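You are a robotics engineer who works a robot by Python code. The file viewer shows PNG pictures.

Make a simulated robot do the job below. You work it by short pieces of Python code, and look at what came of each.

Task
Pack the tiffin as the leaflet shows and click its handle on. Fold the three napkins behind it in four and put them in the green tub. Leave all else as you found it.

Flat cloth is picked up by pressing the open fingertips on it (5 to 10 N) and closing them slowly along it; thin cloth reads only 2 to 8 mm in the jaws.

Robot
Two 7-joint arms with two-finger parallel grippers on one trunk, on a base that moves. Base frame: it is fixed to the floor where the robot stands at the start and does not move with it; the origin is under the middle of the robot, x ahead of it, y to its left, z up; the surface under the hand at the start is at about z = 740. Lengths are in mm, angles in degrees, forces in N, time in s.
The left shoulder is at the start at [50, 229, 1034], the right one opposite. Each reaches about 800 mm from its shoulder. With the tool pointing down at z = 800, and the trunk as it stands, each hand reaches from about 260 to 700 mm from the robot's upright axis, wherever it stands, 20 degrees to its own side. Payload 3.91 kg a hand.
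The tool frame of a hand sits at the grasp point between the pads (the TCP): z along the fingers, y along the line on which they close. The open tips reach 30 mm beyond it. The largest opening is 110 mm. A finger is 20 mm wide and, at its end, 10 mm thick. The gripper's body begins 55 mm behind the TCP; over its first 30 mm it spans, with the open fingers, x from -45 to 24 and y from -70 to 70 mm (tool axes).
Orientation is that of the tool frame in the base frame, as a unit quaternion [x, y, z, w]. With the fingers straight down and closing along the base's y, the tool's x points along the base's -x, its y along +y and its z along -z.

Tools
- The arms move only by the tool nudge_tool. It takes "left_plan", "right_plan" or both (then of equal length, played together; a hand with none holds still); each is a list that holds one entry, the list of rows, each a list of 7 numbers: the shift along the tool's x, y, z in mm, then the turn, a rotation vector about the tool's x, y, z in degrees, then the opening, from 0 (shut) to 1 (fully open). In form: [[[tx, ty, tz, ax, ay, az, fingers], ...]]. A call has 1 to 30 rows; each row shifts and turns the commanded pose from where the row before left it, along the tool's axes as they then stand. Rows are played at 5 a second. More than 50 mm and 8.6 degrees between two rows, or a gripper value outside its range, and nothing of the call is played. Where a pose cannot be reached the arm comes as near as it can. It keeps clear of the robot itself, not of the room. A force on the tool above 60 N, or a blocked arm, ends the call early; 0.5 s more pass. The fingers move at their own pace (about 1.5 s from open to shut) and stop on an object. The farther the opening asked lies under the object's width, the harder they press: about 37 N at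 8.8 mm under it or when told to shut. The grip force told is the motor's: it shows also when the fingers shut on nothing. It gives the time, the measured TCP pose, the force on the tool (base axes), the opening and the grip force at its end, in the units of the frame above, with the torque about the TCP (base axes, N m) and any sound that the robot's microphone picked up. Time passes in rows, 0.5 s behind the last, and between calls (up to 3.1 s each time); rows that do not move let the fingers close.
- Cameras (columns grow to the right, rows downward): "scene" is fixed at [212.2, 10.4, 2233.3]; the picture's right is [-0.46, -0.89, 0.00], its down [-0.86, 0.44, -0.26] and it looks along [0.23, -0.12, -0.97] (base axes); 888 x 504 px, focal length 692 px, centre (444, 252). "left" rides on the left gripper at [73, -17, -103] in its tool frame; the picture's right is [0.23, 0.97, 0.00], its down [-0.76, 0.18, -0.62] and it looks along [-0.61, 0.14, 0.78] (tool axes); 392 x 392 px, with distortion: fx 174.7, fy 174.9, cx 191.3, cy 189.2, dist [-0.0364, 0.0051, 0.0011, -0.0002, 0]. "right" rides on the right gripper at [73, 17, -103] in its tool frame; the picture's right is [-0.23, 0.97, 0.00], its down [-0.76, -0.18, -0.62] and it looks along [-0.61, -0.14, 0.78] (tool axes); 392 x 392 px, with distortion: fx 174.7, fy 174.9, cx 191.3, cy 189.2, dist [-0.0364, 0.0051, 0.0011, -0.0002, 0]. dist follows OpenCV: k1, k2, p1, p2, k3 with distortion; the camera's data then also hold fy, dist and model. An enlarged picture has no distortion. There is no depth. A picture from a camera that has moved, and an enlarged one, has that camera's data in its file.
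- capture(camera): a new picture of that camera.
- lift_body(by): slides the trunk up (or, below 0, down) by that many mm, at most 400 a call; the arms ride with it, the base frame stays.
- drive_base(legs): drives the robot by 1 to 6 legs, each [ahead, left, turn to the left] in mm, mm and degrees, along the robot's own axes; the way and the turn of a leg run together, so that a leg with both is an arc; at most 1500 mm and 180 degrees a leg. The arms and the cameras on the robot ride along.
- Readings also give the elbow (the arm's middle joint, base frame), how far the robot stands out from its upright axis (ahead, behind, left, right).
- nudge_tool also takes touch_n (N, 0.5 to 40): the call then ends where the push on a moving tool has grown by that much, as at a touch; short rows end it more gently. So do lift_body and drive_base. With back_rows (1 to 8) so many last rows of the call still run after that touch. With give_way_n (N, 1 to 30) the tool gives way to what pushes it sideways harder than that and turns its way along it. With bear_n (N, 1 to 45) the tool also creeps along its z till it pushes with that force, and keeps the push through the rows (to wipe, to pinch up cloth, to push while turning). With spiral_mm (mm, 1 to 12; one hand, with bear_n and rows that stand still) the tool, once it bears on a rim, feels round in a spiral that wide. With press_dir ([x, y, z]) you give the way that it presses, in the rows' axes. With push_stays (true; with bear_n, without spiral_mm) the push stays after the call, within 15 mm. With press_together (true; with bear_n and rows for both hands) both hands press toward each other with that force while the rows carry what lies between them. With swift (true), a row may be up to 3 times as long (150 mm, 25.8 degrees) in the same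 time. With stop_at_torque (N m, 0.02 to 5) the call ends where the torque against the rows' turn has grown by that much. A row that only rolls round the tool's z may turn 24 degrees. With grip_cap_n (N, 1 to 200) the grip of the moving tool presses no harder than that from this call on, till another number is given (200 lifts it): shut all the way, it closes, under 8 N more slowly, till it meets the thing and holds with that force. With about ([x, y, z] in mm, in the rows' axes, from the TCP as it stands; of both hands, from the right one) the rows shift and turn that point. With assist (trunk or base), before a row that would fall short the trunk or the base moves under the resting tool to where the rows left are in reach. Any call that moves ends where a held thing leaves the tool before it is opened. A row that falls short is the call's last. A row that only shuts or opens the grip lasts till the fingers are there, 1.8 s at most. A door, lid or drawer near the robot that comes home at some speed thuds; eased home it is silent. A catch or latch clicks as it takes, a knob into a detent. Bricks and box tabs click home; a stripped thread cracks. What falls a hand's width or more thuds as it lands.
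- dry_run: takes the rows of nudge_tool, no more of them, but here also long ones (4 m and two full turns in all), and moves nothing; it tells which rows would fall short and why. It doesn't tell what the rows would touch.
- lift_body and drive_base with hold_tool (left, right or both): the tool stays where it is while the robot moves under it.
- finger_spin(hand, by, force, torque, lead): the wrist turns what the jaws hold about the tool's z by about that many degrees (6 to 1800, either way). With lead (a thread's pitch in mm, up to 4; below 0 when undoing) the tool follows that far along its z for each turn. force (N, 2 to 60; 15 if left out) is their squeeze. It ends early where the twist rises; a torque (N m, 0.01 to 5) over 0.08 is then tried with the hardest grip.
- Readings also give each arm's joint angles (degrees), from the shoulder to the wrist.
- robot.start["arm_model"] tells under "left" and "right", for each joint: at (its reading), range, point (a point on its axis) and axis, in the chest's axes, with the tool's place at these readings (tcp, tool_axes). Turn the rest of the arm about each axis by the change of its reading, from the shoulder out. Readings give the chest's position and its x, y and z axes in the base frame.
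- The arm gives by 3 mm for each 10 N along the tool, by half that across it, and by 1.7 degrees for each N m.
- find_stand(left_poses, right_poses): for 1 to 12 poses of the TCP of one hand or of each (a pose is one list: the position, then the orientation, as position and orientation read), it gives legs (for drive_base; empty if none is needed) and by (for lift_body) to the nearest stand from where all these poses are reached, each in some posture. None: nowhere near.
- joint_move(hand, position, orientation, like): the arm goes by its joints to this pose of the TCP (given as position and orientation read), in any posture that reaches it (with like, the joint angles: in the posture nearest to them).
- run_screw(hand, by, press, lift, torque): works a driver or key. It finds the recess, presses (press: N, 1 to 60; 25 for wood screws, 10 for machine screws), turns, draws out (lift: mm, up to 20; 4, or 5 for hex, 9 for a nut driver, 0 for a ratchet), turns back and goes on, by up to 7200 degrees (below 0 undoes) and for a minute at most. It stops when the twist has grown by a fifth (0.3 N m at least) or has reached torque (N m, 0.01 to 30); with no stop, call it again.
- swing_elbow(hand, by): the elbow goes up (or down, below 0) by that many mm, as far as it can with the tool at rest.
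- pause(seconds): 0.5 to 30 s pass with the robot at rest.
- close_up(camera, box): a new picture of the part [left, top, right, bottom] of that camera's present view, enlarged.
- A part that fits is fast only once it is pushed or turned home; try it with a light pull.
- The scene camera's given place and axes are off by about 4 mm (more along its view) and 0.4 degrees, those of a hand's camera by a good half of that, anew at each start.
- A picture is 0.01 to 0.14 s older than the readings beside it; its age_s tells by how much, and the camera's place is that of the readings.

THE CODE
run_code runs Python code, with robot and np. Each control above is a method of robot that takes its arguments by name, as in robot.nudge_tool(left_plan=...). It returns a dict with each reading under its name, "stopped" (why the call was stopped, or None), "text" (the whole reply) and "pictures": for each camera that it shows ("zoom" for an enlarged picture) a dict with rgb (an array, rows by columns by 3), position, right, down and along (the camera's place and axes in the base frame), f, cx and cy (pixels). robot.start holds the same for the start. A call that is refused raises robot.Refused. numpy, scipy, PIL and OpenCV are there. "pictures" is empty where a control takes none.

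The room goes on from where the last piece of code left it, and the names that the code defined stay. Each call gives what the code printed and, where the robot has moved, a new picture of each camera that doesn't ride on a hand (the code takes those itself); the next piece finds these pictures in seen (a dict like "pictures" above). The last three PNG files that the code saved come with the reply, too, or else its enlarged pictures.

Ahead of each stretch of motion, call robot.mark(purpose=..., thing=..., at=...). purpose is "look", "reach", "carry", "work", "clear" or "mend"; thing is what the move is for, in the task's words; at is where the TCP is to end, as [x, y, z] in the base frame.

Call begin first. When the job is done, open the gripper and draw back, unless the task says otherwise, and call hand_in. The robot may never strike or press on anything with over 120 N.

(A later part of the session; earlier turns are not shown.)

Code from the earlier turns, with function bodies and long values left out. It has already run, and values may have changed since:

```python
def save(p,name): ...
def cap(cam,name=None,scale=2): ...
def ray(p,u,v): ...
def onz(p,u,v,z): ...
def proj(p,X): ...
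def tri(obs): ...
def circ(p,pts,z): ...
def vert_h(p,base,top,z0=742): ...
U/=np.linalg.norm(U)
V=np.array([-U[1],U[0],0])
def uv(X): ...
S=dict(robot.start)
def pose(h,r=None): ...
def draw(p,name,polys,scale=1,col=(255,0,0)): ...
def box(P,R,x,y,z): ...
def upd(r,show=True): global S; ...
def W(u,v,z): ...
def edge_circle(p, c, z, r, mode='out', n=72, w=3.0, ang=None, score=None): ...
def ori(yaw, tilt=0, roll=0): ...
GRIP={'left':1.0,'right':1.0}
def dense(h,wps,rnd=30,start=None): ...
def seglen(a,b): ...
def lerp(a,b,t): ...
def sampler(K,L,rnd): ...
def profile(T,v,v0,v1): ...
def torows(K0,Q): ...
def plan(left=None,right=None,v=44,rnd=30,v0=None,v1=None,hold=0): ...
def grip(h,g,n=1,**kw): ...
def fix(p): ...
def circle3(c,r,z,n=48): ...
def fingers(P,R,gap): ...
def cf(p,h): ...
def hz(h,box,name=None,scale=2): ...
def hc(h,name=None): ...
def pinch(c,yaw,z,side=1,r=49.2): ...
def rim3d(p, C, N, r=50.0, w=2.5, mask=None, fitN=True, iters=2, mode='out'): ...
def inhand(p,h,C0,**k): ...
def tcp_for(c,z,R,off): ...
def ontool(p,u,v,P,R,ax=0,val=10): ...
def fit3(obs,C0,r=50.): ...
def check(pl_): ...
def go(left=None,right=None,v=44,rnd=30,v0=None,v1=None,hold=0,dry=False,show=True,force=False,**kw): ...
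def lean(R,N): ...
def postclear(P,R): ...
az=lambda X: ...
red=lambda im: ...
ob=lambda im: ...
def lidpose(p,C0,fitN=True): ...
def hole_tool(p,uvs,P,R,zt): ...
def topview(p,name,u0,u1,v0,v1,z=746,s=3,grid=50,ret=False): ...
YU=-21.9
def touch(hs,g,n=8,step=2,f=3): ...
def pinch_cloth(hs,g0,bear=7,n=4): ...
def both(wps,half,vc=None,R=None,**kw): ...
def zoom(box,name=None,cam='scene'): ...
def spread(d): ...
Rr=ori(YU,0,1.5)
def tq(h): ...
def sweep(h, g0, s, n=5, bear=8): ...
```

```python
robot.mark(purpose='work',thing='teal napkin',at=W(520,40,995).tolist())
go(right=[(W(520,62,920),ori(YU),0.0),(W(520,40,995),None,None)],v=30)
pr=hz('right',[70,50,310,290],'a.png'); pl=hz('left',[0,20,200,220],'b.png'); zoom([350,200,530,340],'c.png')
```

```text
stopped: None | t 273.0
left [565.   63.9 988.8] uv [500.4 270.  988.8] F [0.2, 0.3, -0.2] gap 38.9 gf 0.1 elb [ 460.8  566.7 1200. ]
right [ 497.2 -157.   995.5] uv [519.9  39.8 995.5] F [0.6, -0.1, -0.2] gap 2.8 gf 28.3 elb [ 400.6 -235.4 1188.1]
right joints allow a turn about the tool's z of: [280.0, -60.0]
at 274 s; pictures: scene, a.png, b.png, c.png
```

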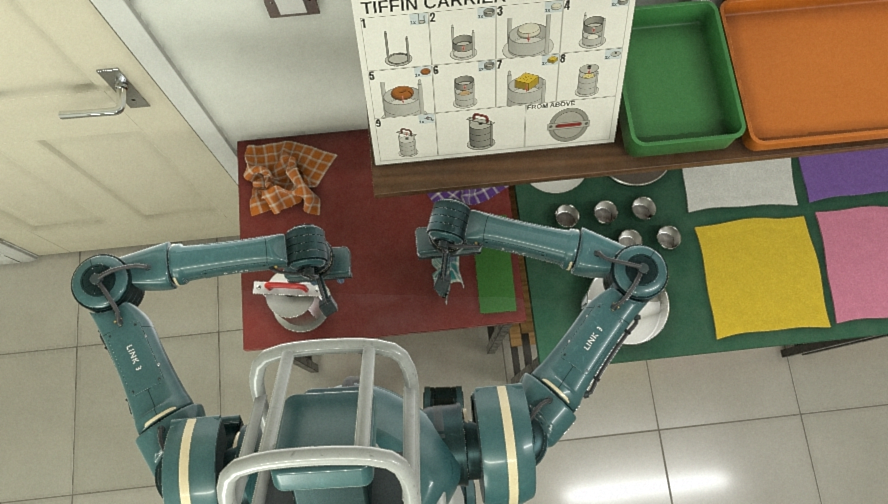

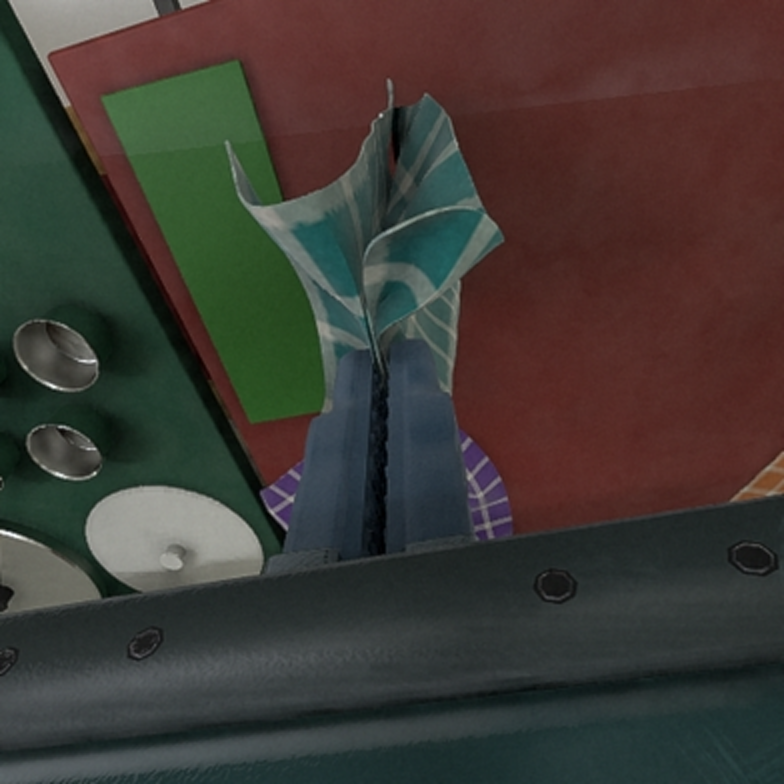

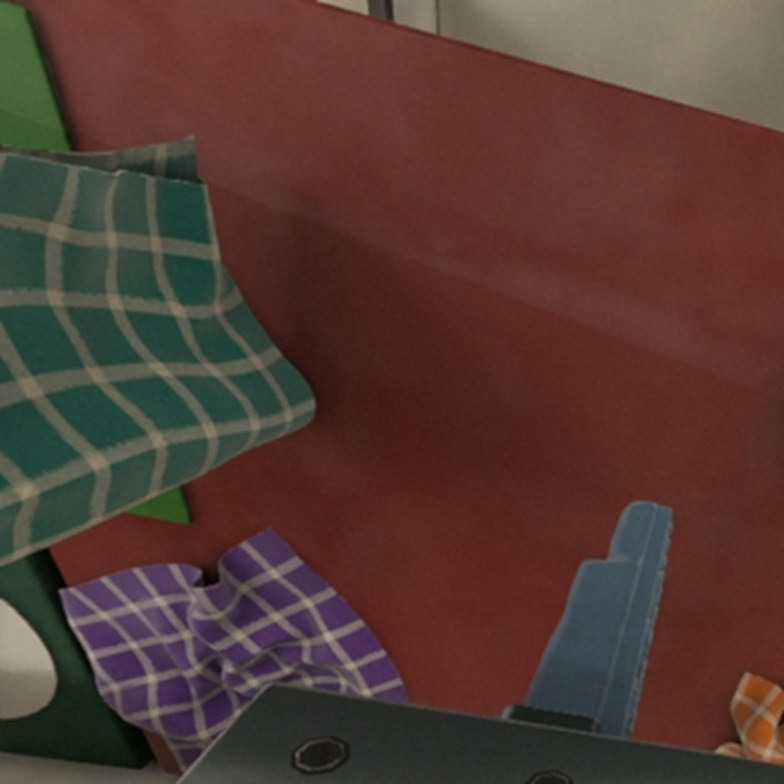

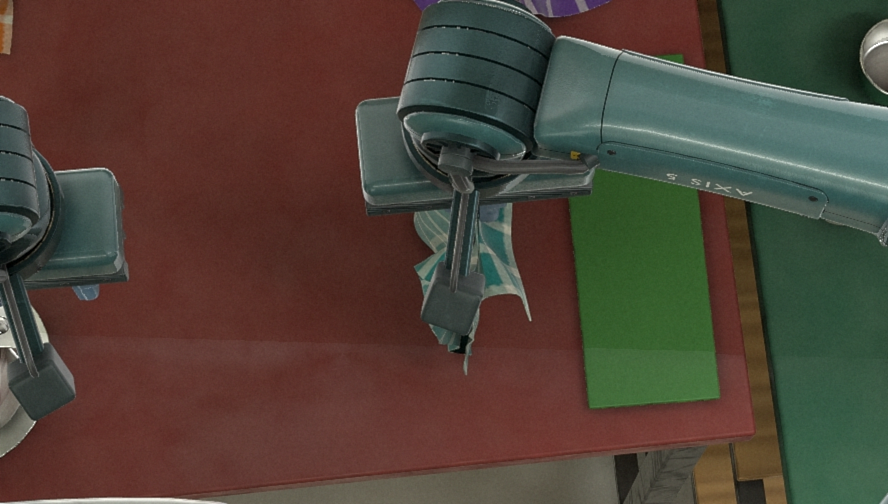

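```python
ps=fix(zoom([350,200,530,340]))
for obs in ([(pr,390/2,80/2),(pl,193/2,136/2)],[(ps,466,375),(pl,193/2,136/2)],[(ps,414,213),(pl,315/2,410/2)],[(pr,428/2,95/2),(pl,205/2,183/2)]):
    X=tri(obs); print(X if not isinstance(X,tuple) else (uv(X[0]),X[1:]))
hc('left','l.png')
```

```text
(array([467.9,  50.1, 779.7]), ([0.1, 0.1],))
(array([466.6,  46.2, 772.9]), ([2.3, 2.3],))
(array([568.8,  68.5, 766.3]), ([0.8, 0.8],))
(array([476.7,  66.2, 803.9]), ([1.3, 1.3],))
at 275 s; pictures: l.png
```

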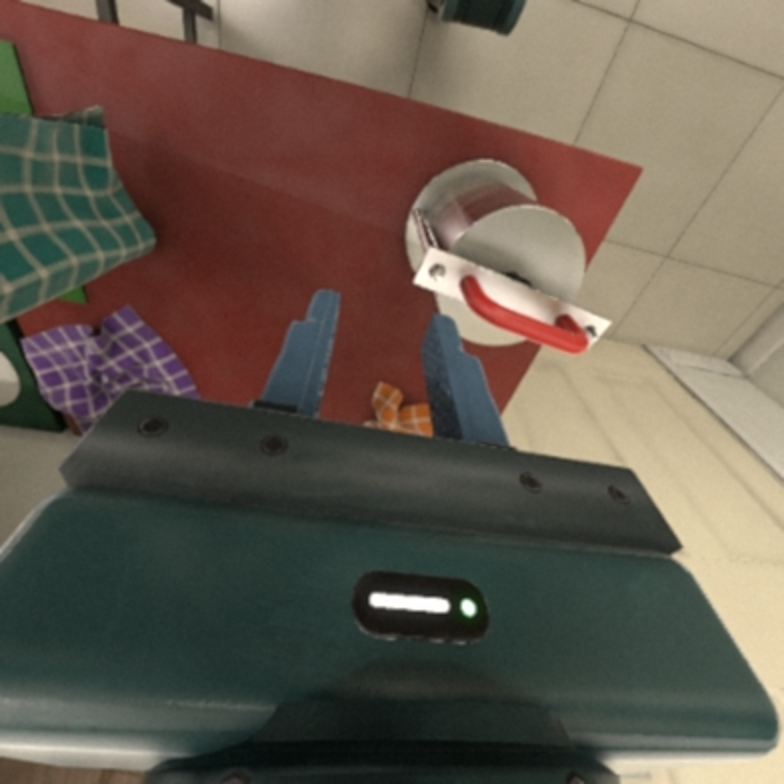

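```python
robot.mark(purpose='work',thing='teal napkin',at=W(520,138,872).tolist())
go(right=[(W(520,2,982),ori(YU),0.0),(W(520,25,965),None,None),(W(520,80,948),None,None),(W(520,122,915),None,None),(W(520,138,872),None,None)],v=22,rnd=15)
pr=hz('right',[50,30,330,310],'a.png'); pl=hz('left',[0,20,200,220],'b.png'); ps=fix(zoom([350,200,530,340],'c.png'))
```

```text
stopped: None | t 277.9
left [565.   63.9 988.7] uv [500.4 270.  988.7] F [0.1, 0.2, -0.3] gap 38.9 gf 0.0 elb [ 460.9  566.8 1201.1]
right [534.1 -65.5 871.2] uv [520.  138.4 871.2] F [0.4, 0.0, 0.0] gap 2.8 gf 28.3 elb [ 453.3 -148.7 1122.1]
right joints allow a turn about the tool's z of: [290.0, -70.0]
at 278 s; pictures: scene, a.png, b.png, c.png
```

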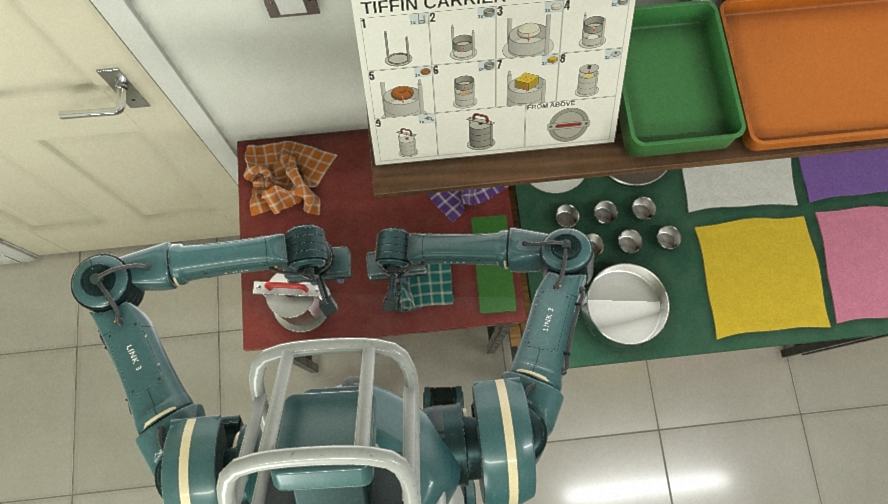

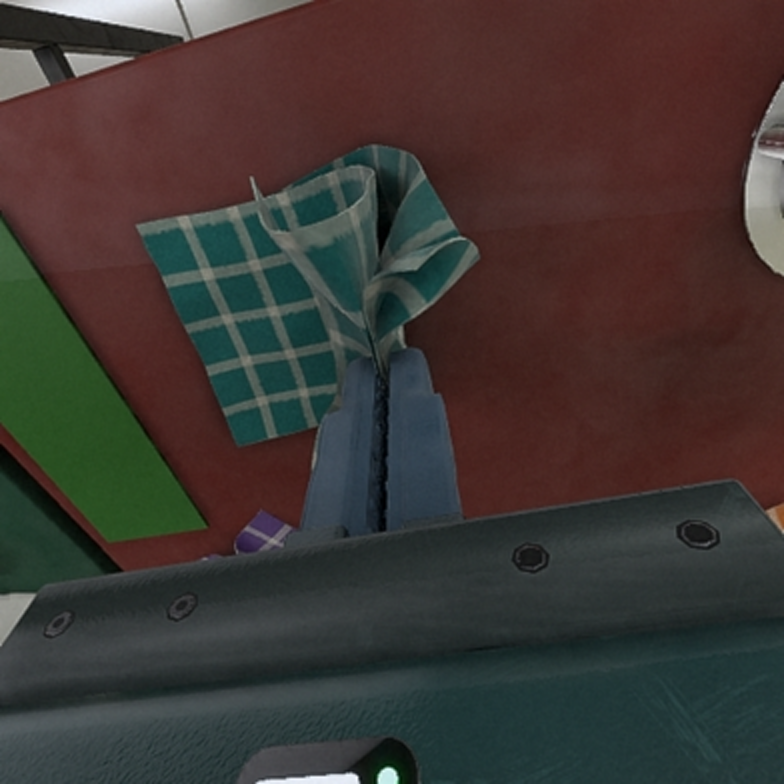

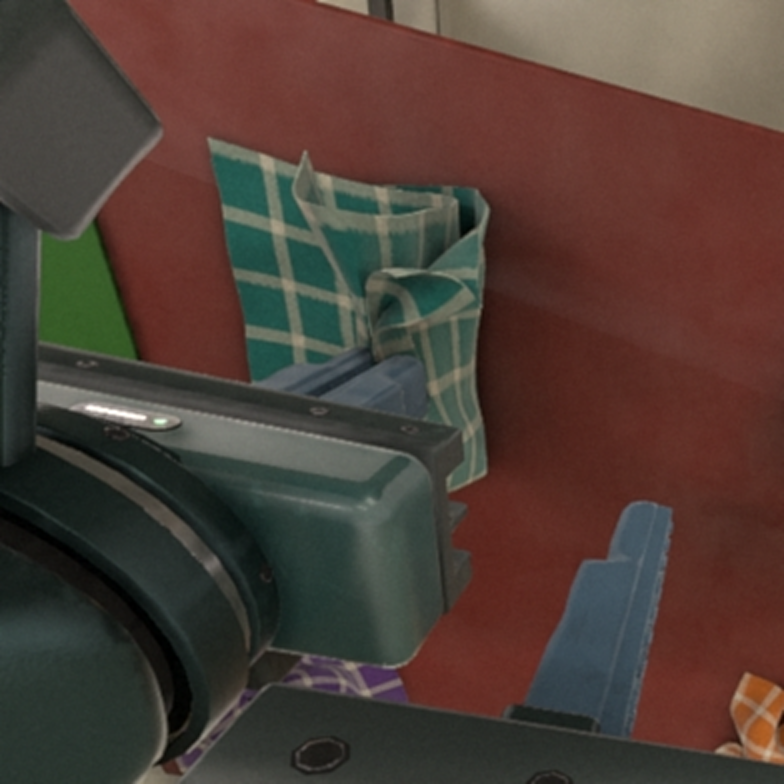

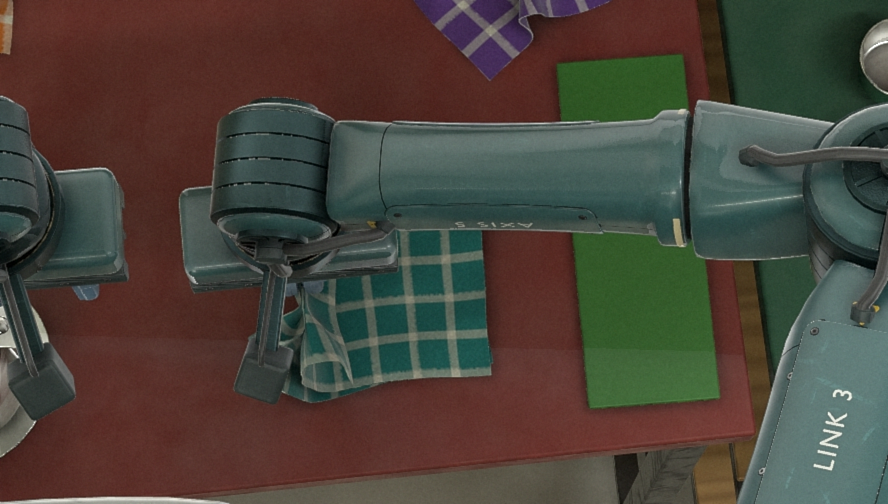

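```python
print(uv(onz(pr,137/2,226/2,747)),uv(onz(pr,238/2,445/2,747)),uv(onz(ps,491,375,747)),uv(onz(pl,208/2,138/2,747)))
topview(pr,'a.png',440,620,0,200,z=747,s=4,grid=25)
```

```text
[471.4  32.5 747. ] [597.   23.6 747. ] [467.7  30.8 747. ] [471.3  34.7 747. ]
at 278 s; pictures: a.png
```

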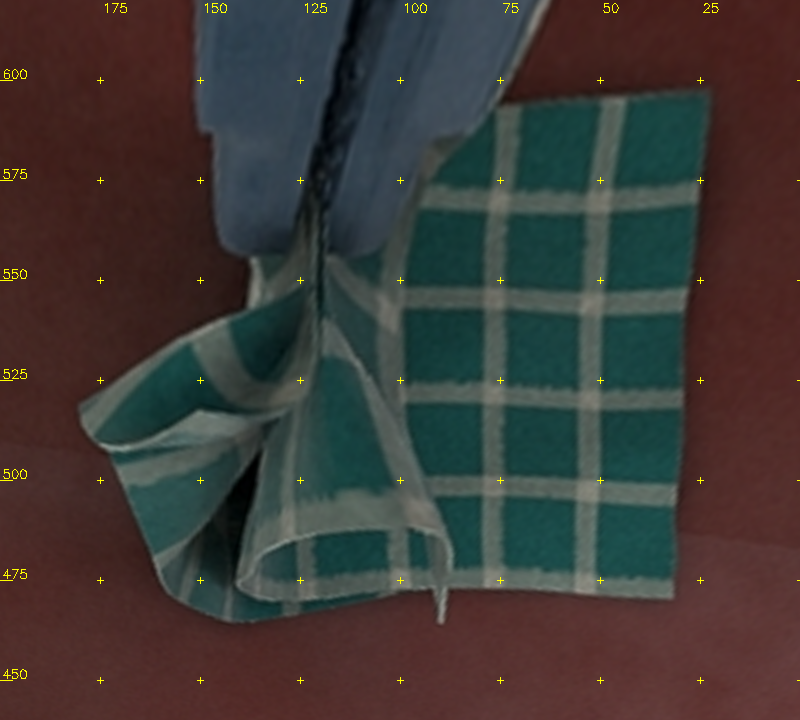

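```python
robot.mark(purpose='work',thing='teal napkin',at=W(529,77,784).tolist())
go(right=[(W(524,120,838),ori(YU),0.0),(W(528,88,812),None,None),(W(529,72,798),None,None),(W(529,77,785),None,None)],v=18,rnd=10)
pr=hz('right',[50,30,330,310],'a.png'); pl=hz('left',[0,20,200,220],'b.png'); topview(pr,'c.png',440,620,0,200,z=750,s=4,grid=25)
```

```text
stopped: None | t 279.9
left [565.1  63.9 988.7] uv [500.5 270.  988.7] F [0.0, 0.3, -0.5] gap 38.9 gf 0.1 elb [ 460.9  566.8 1201.1]
right [ 519.  -125.9  785.3] uv [528.5  76.7 785.3] F [0.1, -0.5, -0.3] gap 2.8 gf 28.1 elb [ 426.  -180.  1090.9]
right joints allow a turn about the tool's z of: [320.0, -70.0]
at 280 s; pictures: scene, a.png, b.png, c.png
```

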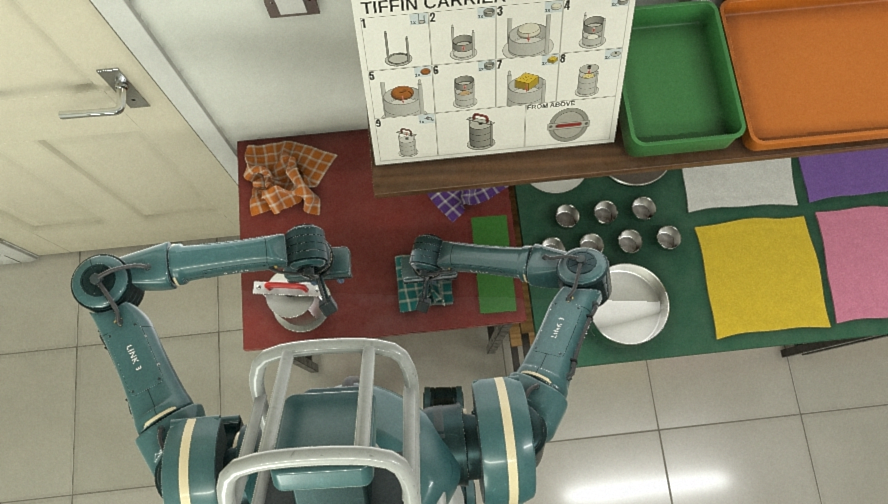

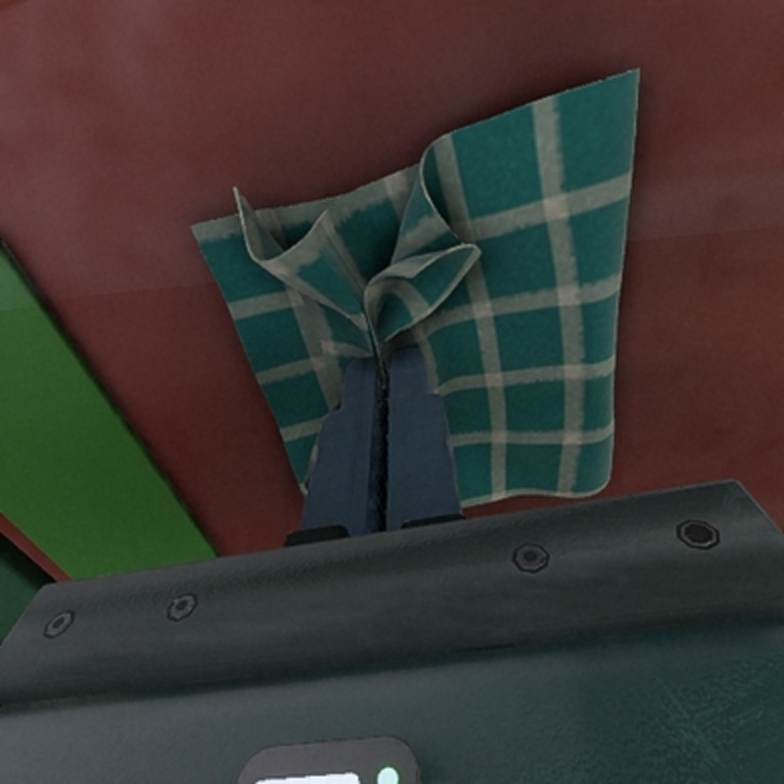

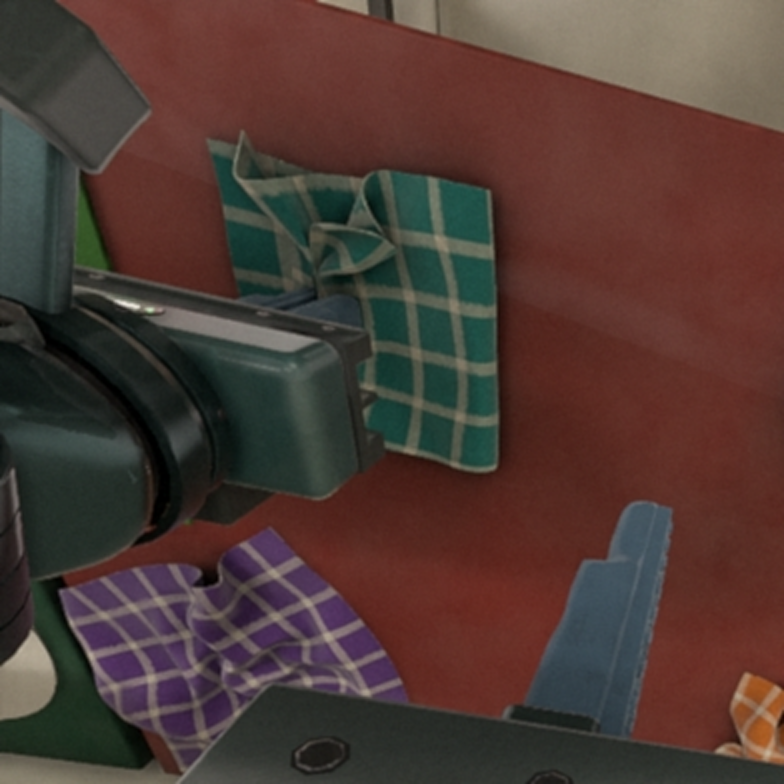

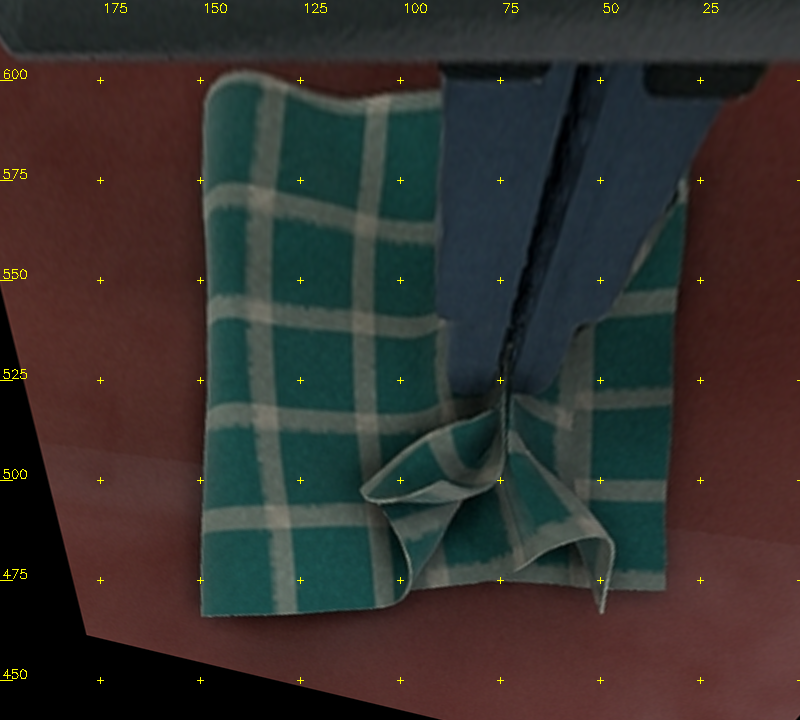

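```python
robot.mark(purpose='work',thing='teal napkin',at=W(529,58,779).tolist())
touch('right',0.0,n=6,f=2.5)
upd(robot.nudge_tool(**spread({'right':(0.0,0.33,-1)}),bear_n=3)); print(tq('right'))
pr=hz('right',[50,30,330,310],'a.png'); pl=hz('left',[0,20,200,220],'b.png'); topview(pr,'c.png',440,620,0,200,z=750,s=4,grid=25)
```

```text
stopped: stopped in row 6 (right hand): the force on the tool changed by as much as was asked; the commanded pose now lies on the row's line, as far along as the tool got | t 281.7
left [564.9  64.  988.7] uv [500.3 270.1 988.7] F [0.1, 0.3, -0.4] gap 38.9 gf 0.1 elb [ 460.9  566.8 1201.1]
right [ 519.5 -126.   777.1] uv [529.   76.8 777.1] F [0.3, -0.6, 0.8] gap 2.8 gf 28.1 elb [ 426.2 -178.  1086.9]
right joints allow a turn about the tool's z of: [320.0, -70.0] stopped in row 6 (right hand): the force on the tool changed by as much as was asked; the commanded pose now lies on the row's line, as far along as the tool got
stopped: None | t 283.0
left [565.   64.  988.7] uv [500.4 270.1 988.7] F [0.0, 0.2, -0.2] gap 38.9 gf 0.1 elb [ 460.9  566.8 1201.1]
right [ 512.3 -142.6  776.8] uv [528.5  58.7 776.8] F [0.7, 0.6, 2.5] gap 36.1 gf 0.1 elb [ 417.3 -191.1 1089.9]
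right joints allow a turn about the tool's z of: [320.0, -60.0]
Tu -0.037 Tv 0.039 Fz 2.5
at 283 s; pictures: scene, a.png, b.png, c.png
```

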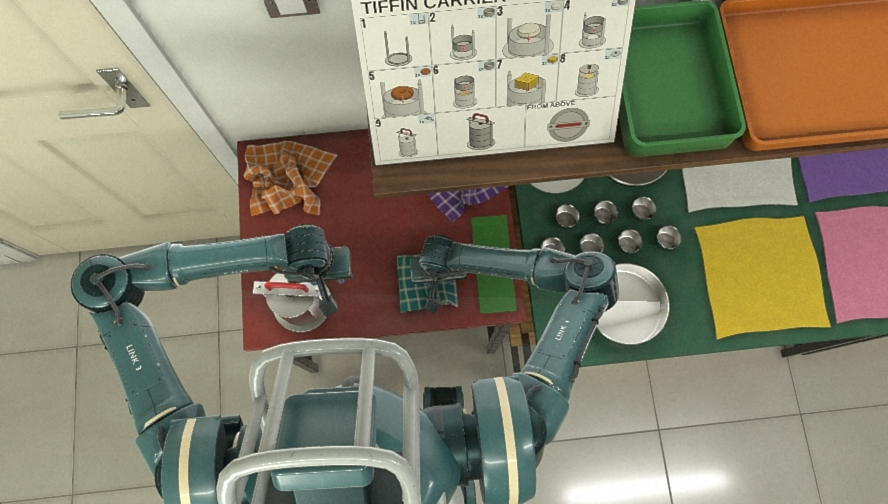

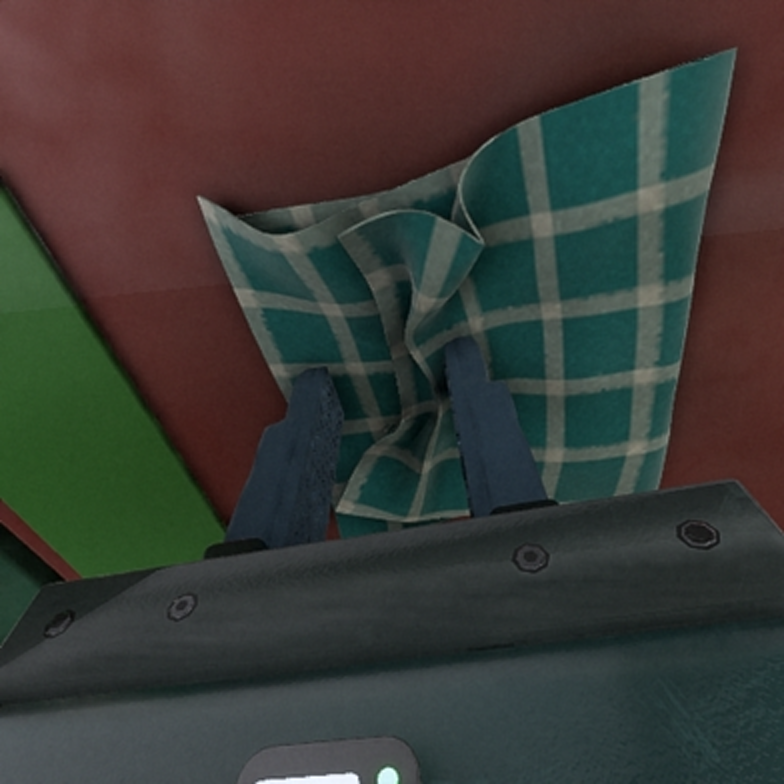

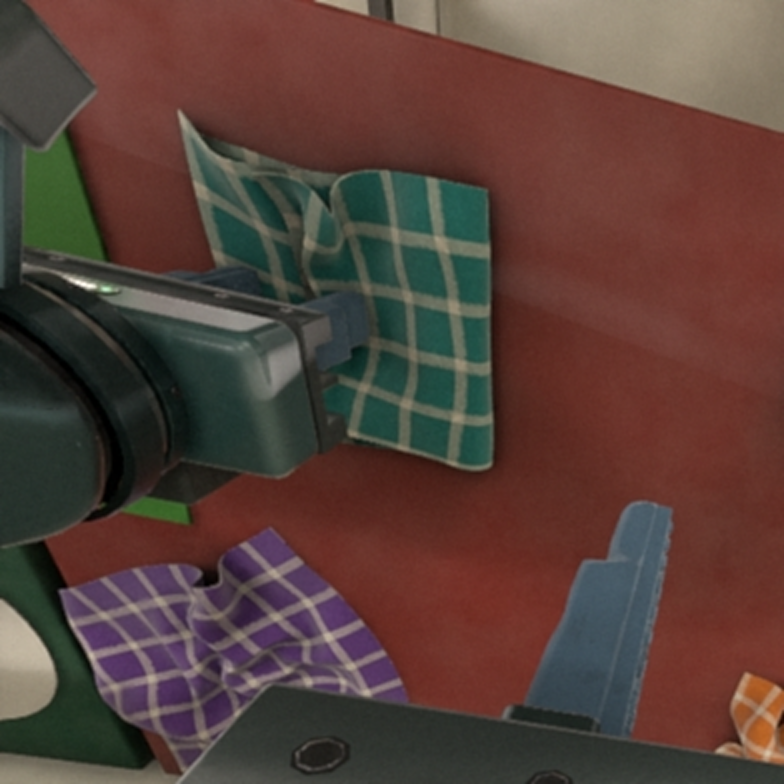

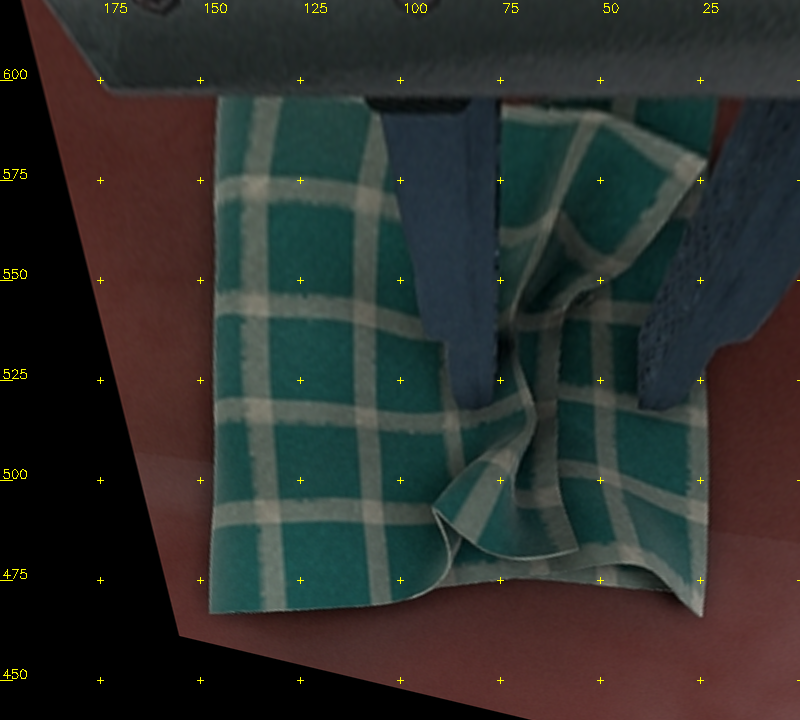

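```python
pr=hz('right',[140,80,260,200],'a.png'); pl=hz('left',[35,40,115,120],'b.png'); ps=fix(zoom([390,250,470,320],'c.png'))
```

```text
at 283 s; pictures: a.png, b.png, c.png
```

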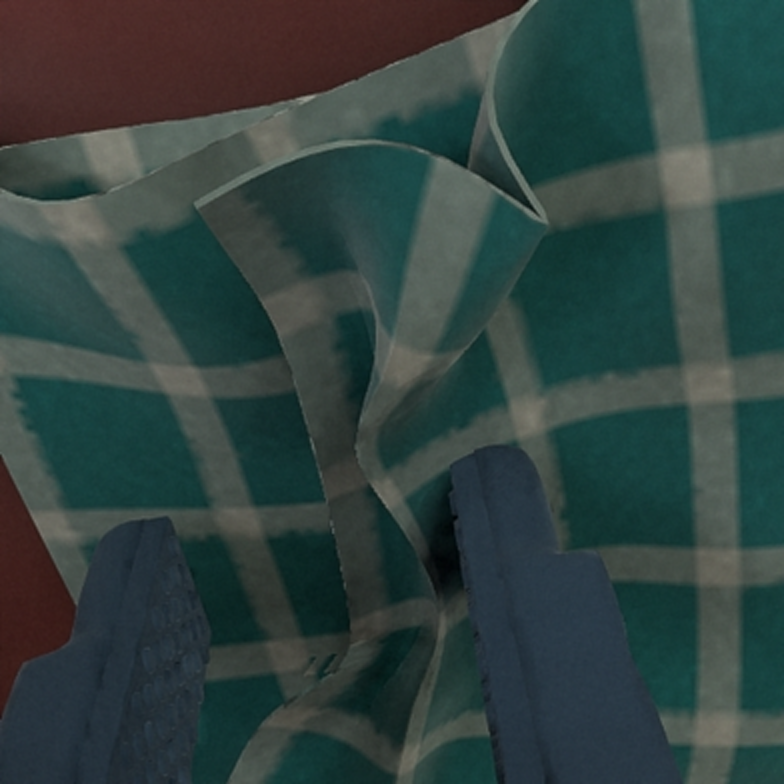

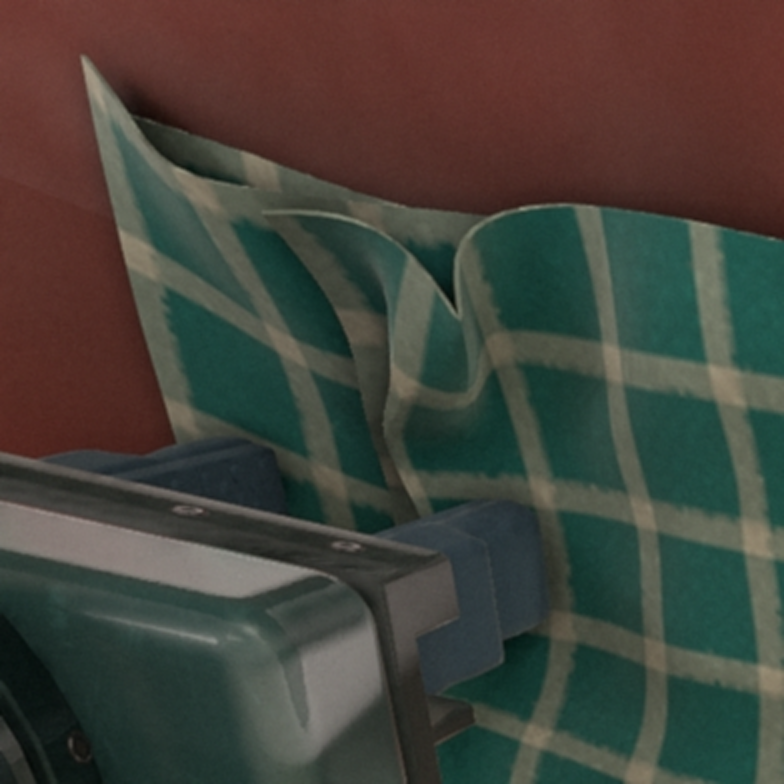

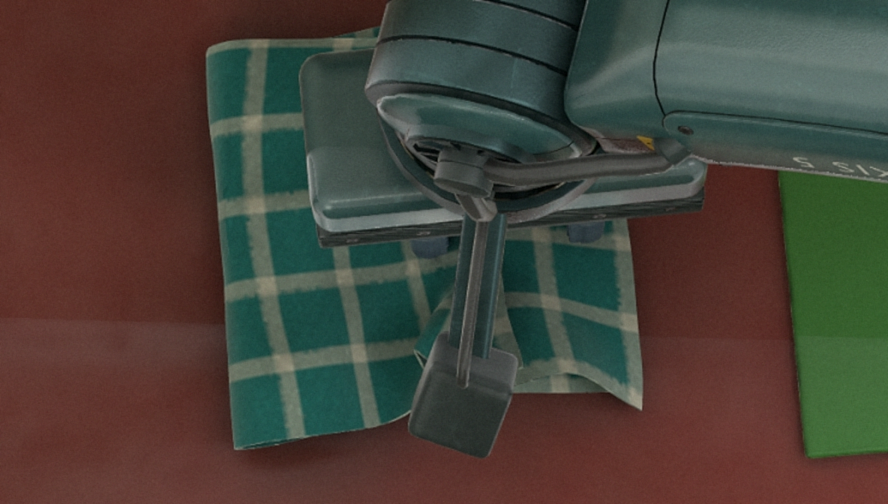

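```python
for n,a,b in (('corner',(196,204),(264,213)),('Z tip',(548,222),(458,316)),('hem2',(268,305),(335,300)),('apex',(358,455),(388,432)),('foot',(492,100),(465,240)),('fold corner',None,None)):
    if a: 
        X,e=tri([(pr,a[0]/2,a[1]/2),(pl,b[0]/2,b[1]/2)]);print(n,uv(X),e)
```

```text
corner [479.   58.  761.5] [1.4, 1.4]
Z tip [486.   90.5 768.9] [1.8, 1.8]
hem2 [491.6  61.6 753.4] [2.4, 2.4]
apex [509.8  68.  756.5] [2.5, 2.5]
foot [476.8  87.8 757.2] [2.1, 2.1]
at 283 s; pictures: none, as the robot has not moved
```

```python
robot.mark(purpose='work',thing='teal napkin',at=W(496,69,777).tolist())
go(right=[(W(527,59,806),ori(YU),0.33),(W(497,85,810),None,None),(W(496,86,784),None,None)],v=24,rnd=12,show=False)
touch('right',0.33,n=6,f=2.5)
pr=hz('right',[100,50,300,250],'a.png')
upd(robot.nudge_tool(**spread({'right':(0.33,0.64,-1)}),bear_n=3)); print(tq('right'))
pr=hz('right',[50,30,330,310],'b.png'); pl=hz('left',[0,20,200,220],'c.png')
```

```text
stopped: stopped in row 5 (right hand): the force on the tool changed by as much as was asked; the commanded pose now lies on the row's line, as far along as the tool got | t 286.1
left [565.   64.  988.7] uv [500.4 270.1 988.7] F [0.2, 0.3, -0.4] gap 38.9 gf 0.1 elb [ 460.9  566.8 1201.1]
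right [ 492.2 -105.4  777.6] uv [496.   85.8 777.6] F [0.1, -0.4, 0.9] gap 36.3 gf 0.0 elb [ 421.3 -182.  1082.1]
right joints allow a turn about the tool's z of: [310.0, -80.0] stopped in row 5 (right hand): the force on the tool changed by as much as was asked; the commanded pose now lies on the row's line, as far along as the tool got
stopped: None | t 287.4
left [565.   64.1 988.7] uv [500.3 270.2 988.7] F [0.2, 0.3, -0.3] gap 38.9 gf 0.0 elb [ 460.9  566.8 1201.1]
right [ 486.3 -120.7  777. ] uv [496.2  69.4 777. ] F [0.3, 0.4, 2.9] gap 70.6 gf 0.1 elb [ 414.1 -193.5 1086. ]
right joints allow a turn about the tool's z of: [320.0, -70.0]
Tu -0.017 Tv 0.069 Fz 2.9
at 287 s; pictures: scene, a.png, b.png, c.png
```

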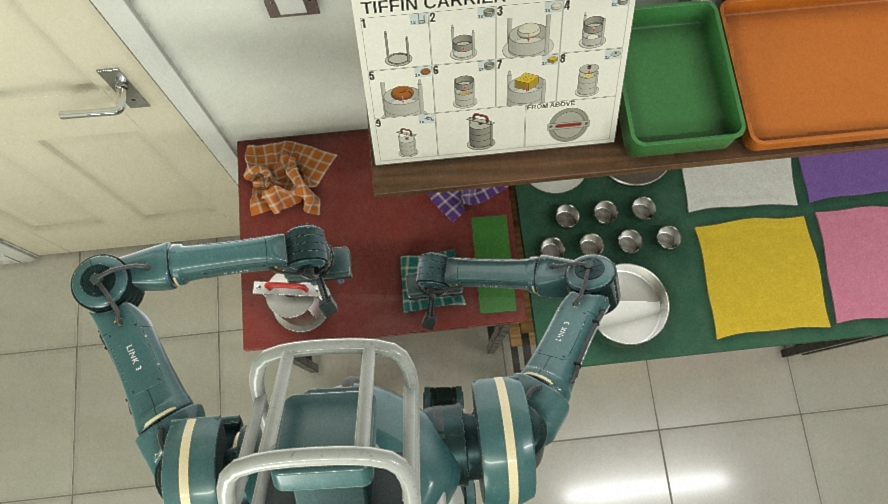

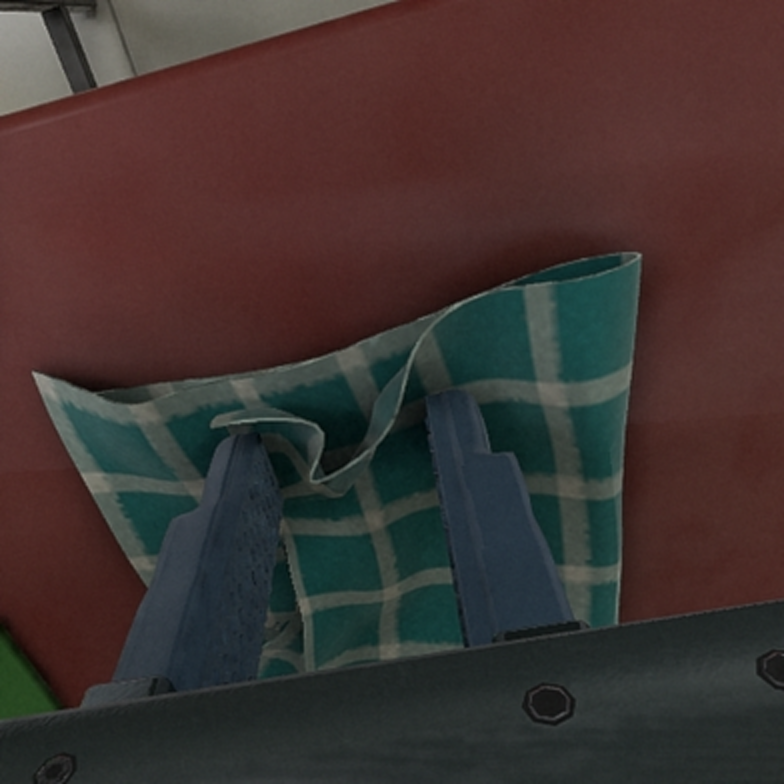

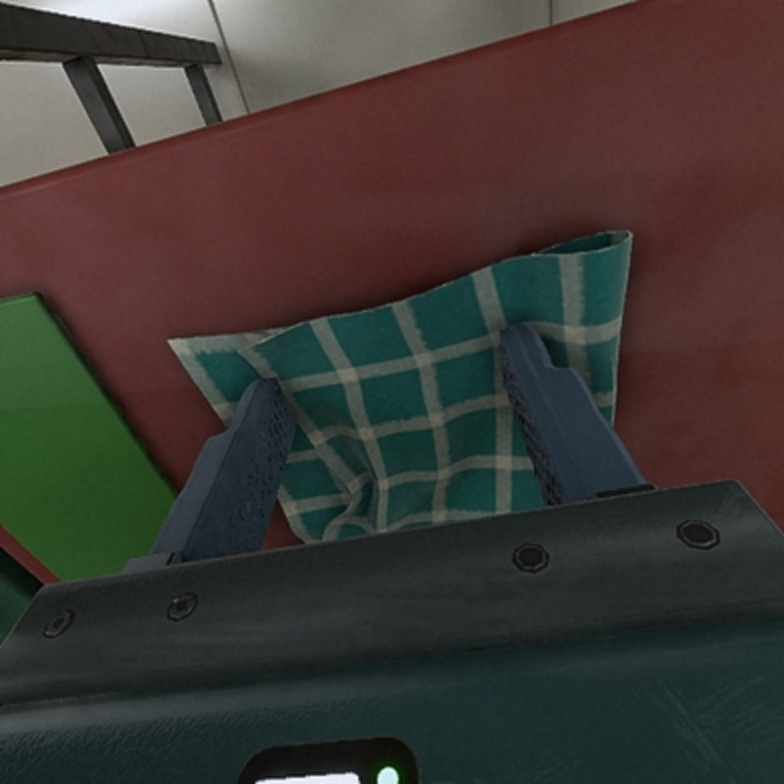

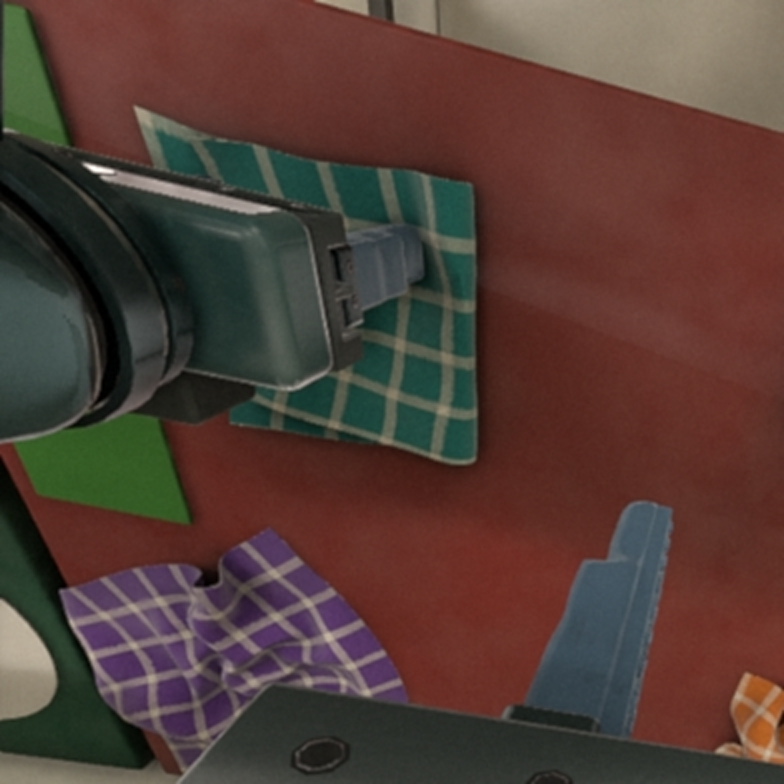

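```python
pt=fix(zoom([580,0,800,180],'a.png'))
pL=fix(zoom([330,0,680,200],'b.png'))
print(pt['rgb'].shape,pL['rgb'].shape)
```

```text
(504, 888, 3) (504, 888, 3)
at 287 s; pictures: a.png, b.png
```

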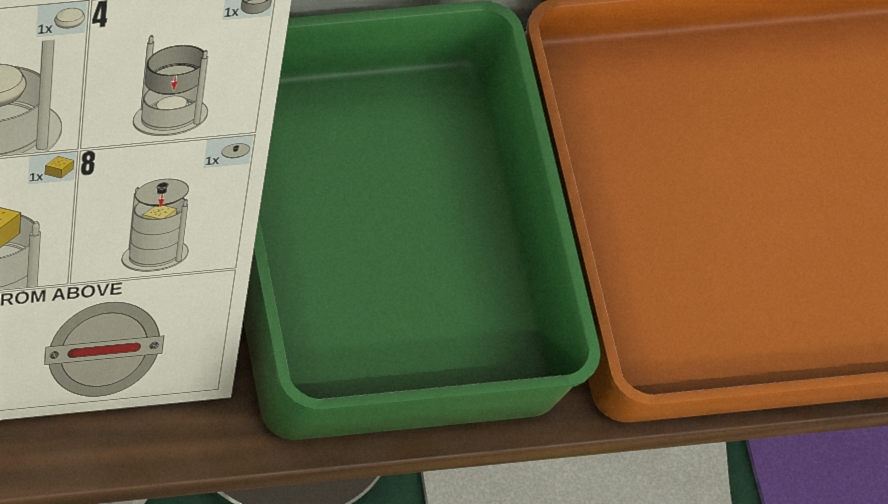

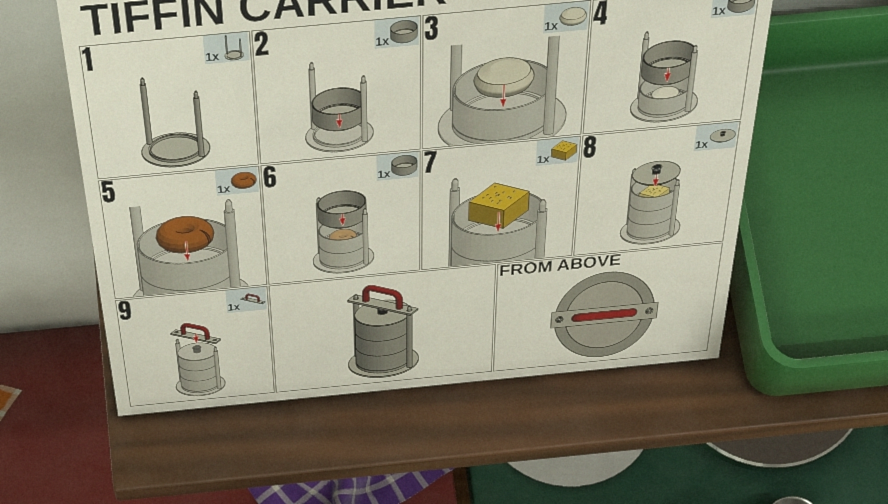

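```python
BL=onz(pL,118,415,1096);BR=onz(pL,719,358,1096);print('leaflet bottom',uv(BL),uv(BR))
def plane(p,a,b):
    o,d1=ray(p,*a);_,d2=ray(p,*b);n=np.cross(d1,d2);return n/np.linalg.norm(n)
d=np.cross(plane(pL,(118,415),(57,0)),plane(pL,(719,358),(771,0)));d/=np.linalg.norm(d);d*=np.sign(d[2]);print('up',d@U,d@V,d[2])
o,dd=ray(pL,771,0); A=np.stack([d,-dd],1);t=np.linalg.lstsq(A,o-BR,rcond=None)[0];print('top seen',t[0],uv(BR+t[0]*d))
print('tub bottom front',uv(onz(pt,295,439,1096)),uv(onz(pt,540,414,1096)), 'left',uv(onz(pt,262,415,1096)),uv(onz(pt,246,325,1096)))
print('floor back',uv(onz(pt,282,81,1099)),uv(onz(pt,470,65,1099)),'floor right',uv(onz(pt,483,85,1099)),uv(onz(pt,545,350,1099)))
for z in (1140,1155,1170,1185):
    print(z,'inner rim: front',uv(onz(pt,330,398,z))[:2],uv(onz(pt,565,377,z))[:2],'left',uv(onz(pt,261,228,z))[:2],uv(onz(pt,293,378,z))[:2],'right',uv(onz(pt,587,345,z))[:2],uv(onz(pt,512,30,z))[:2],'back',uv(onz(pt,300,25,z))[:2],uv(onz(pt,490,9,z))[:2])
print(uv(pt['position']))
```

```text
leaflet bottom [ 662.8  153.2 1096. ] [ 666.  -271.9 1096. ]
up 0.5151760194382472 0.0016065090051312915 0.8570828945467173
top seen 260.10821593155254 [ 800.  -271.5 1318.9]
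tub bottom front [ 634.4 -307.3 1096. ] [ 636.7 -464.7 1096. ] left [ 652.6 -289.3 1096. ] [ 715.2 -289.1 1096. ]
floor back [ 887.  -340.3 1099. ] [ 887.2 -466.9 1099. ] floor right [ 871.4 -472.6 1099. ] [ 678.7 -475.2 1099. ]
1140 inner rim: front [ 641.7 -318.2] [ 642.  -463.9] left [ 759.6 -294.9] [ 657.  -297.9] right [ 661.7 -481.7] [ 884.6 -479. ] back [ 901.1 -343.5] [ 901.3 -467.9]
1155 inner rim: front [ 635.5 -312.8] [ 635.7 -456.4] left [ 751.8 -289.8] [ 650.5 -292.8] right [ 655.2 -474. ] [ 875.1 -471.4] back [ 891.3 -337.7] [ 891.5 -460.4]
1170 inner rim: front [ 629.2 -307.4] [ 629.5 -449. ] left [ 743.9 -284.7] [ 644.1 -287.6] right [ 648.7 -466.3] [ 865.5 -463.8] back [ 881.5 -332. ] [ 881.7 -452.9]
1185 inner rim: front [ 623.  -301.9] [ 623.2 -441.6] left [ 736.  -279.6] [ 637.6 -282.5] right [ 642.2 -458.7] [ 855.9 -456.1] back [ 871.7 -326.2] [ 871.9 -445.5]
[ 186.7   77.2 2233.3]
at 287 s; pictures: none, as the robot has not moved
```

```python
robot.mark(purpose='reach',thing='teal napkin',at=W(531,131,805).tolist())
go(right=[(W(497,72,800),ori(YU),0.64),(W(520,110,815),None,0.4),(W(531,131,808),ori(YU,0,-2.5),0.28)],v=28,rnd=15)
pr=hz('right',[30,20,330,320],'a.png'); topview(pr,'b.png',440,620,-10,190,z=748,s=4,grid=25); zoom([370,230,490,330],'c.png')
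```

```text
stopped: None | t 288.9
left [565.2  64.  988.7] uv [500.6 270.2 988.7] F [0.2, 0.0, -0.2] gap 38.9 gf 0.1 elb [ 460.9  566.8 1201.1]
right [541.1 -76.5 807.1] uv [530.6 130.8 807.1] F [0.2, -1.0, 0.0] gap 30.8 gf 0.1 elb [ 449.9 -135.2 1090. ]
right joints allow a turn about the tool's z of: [310.0, -70.0]
at 289 s; pictures: scene, a.png, b.png, c.png
```

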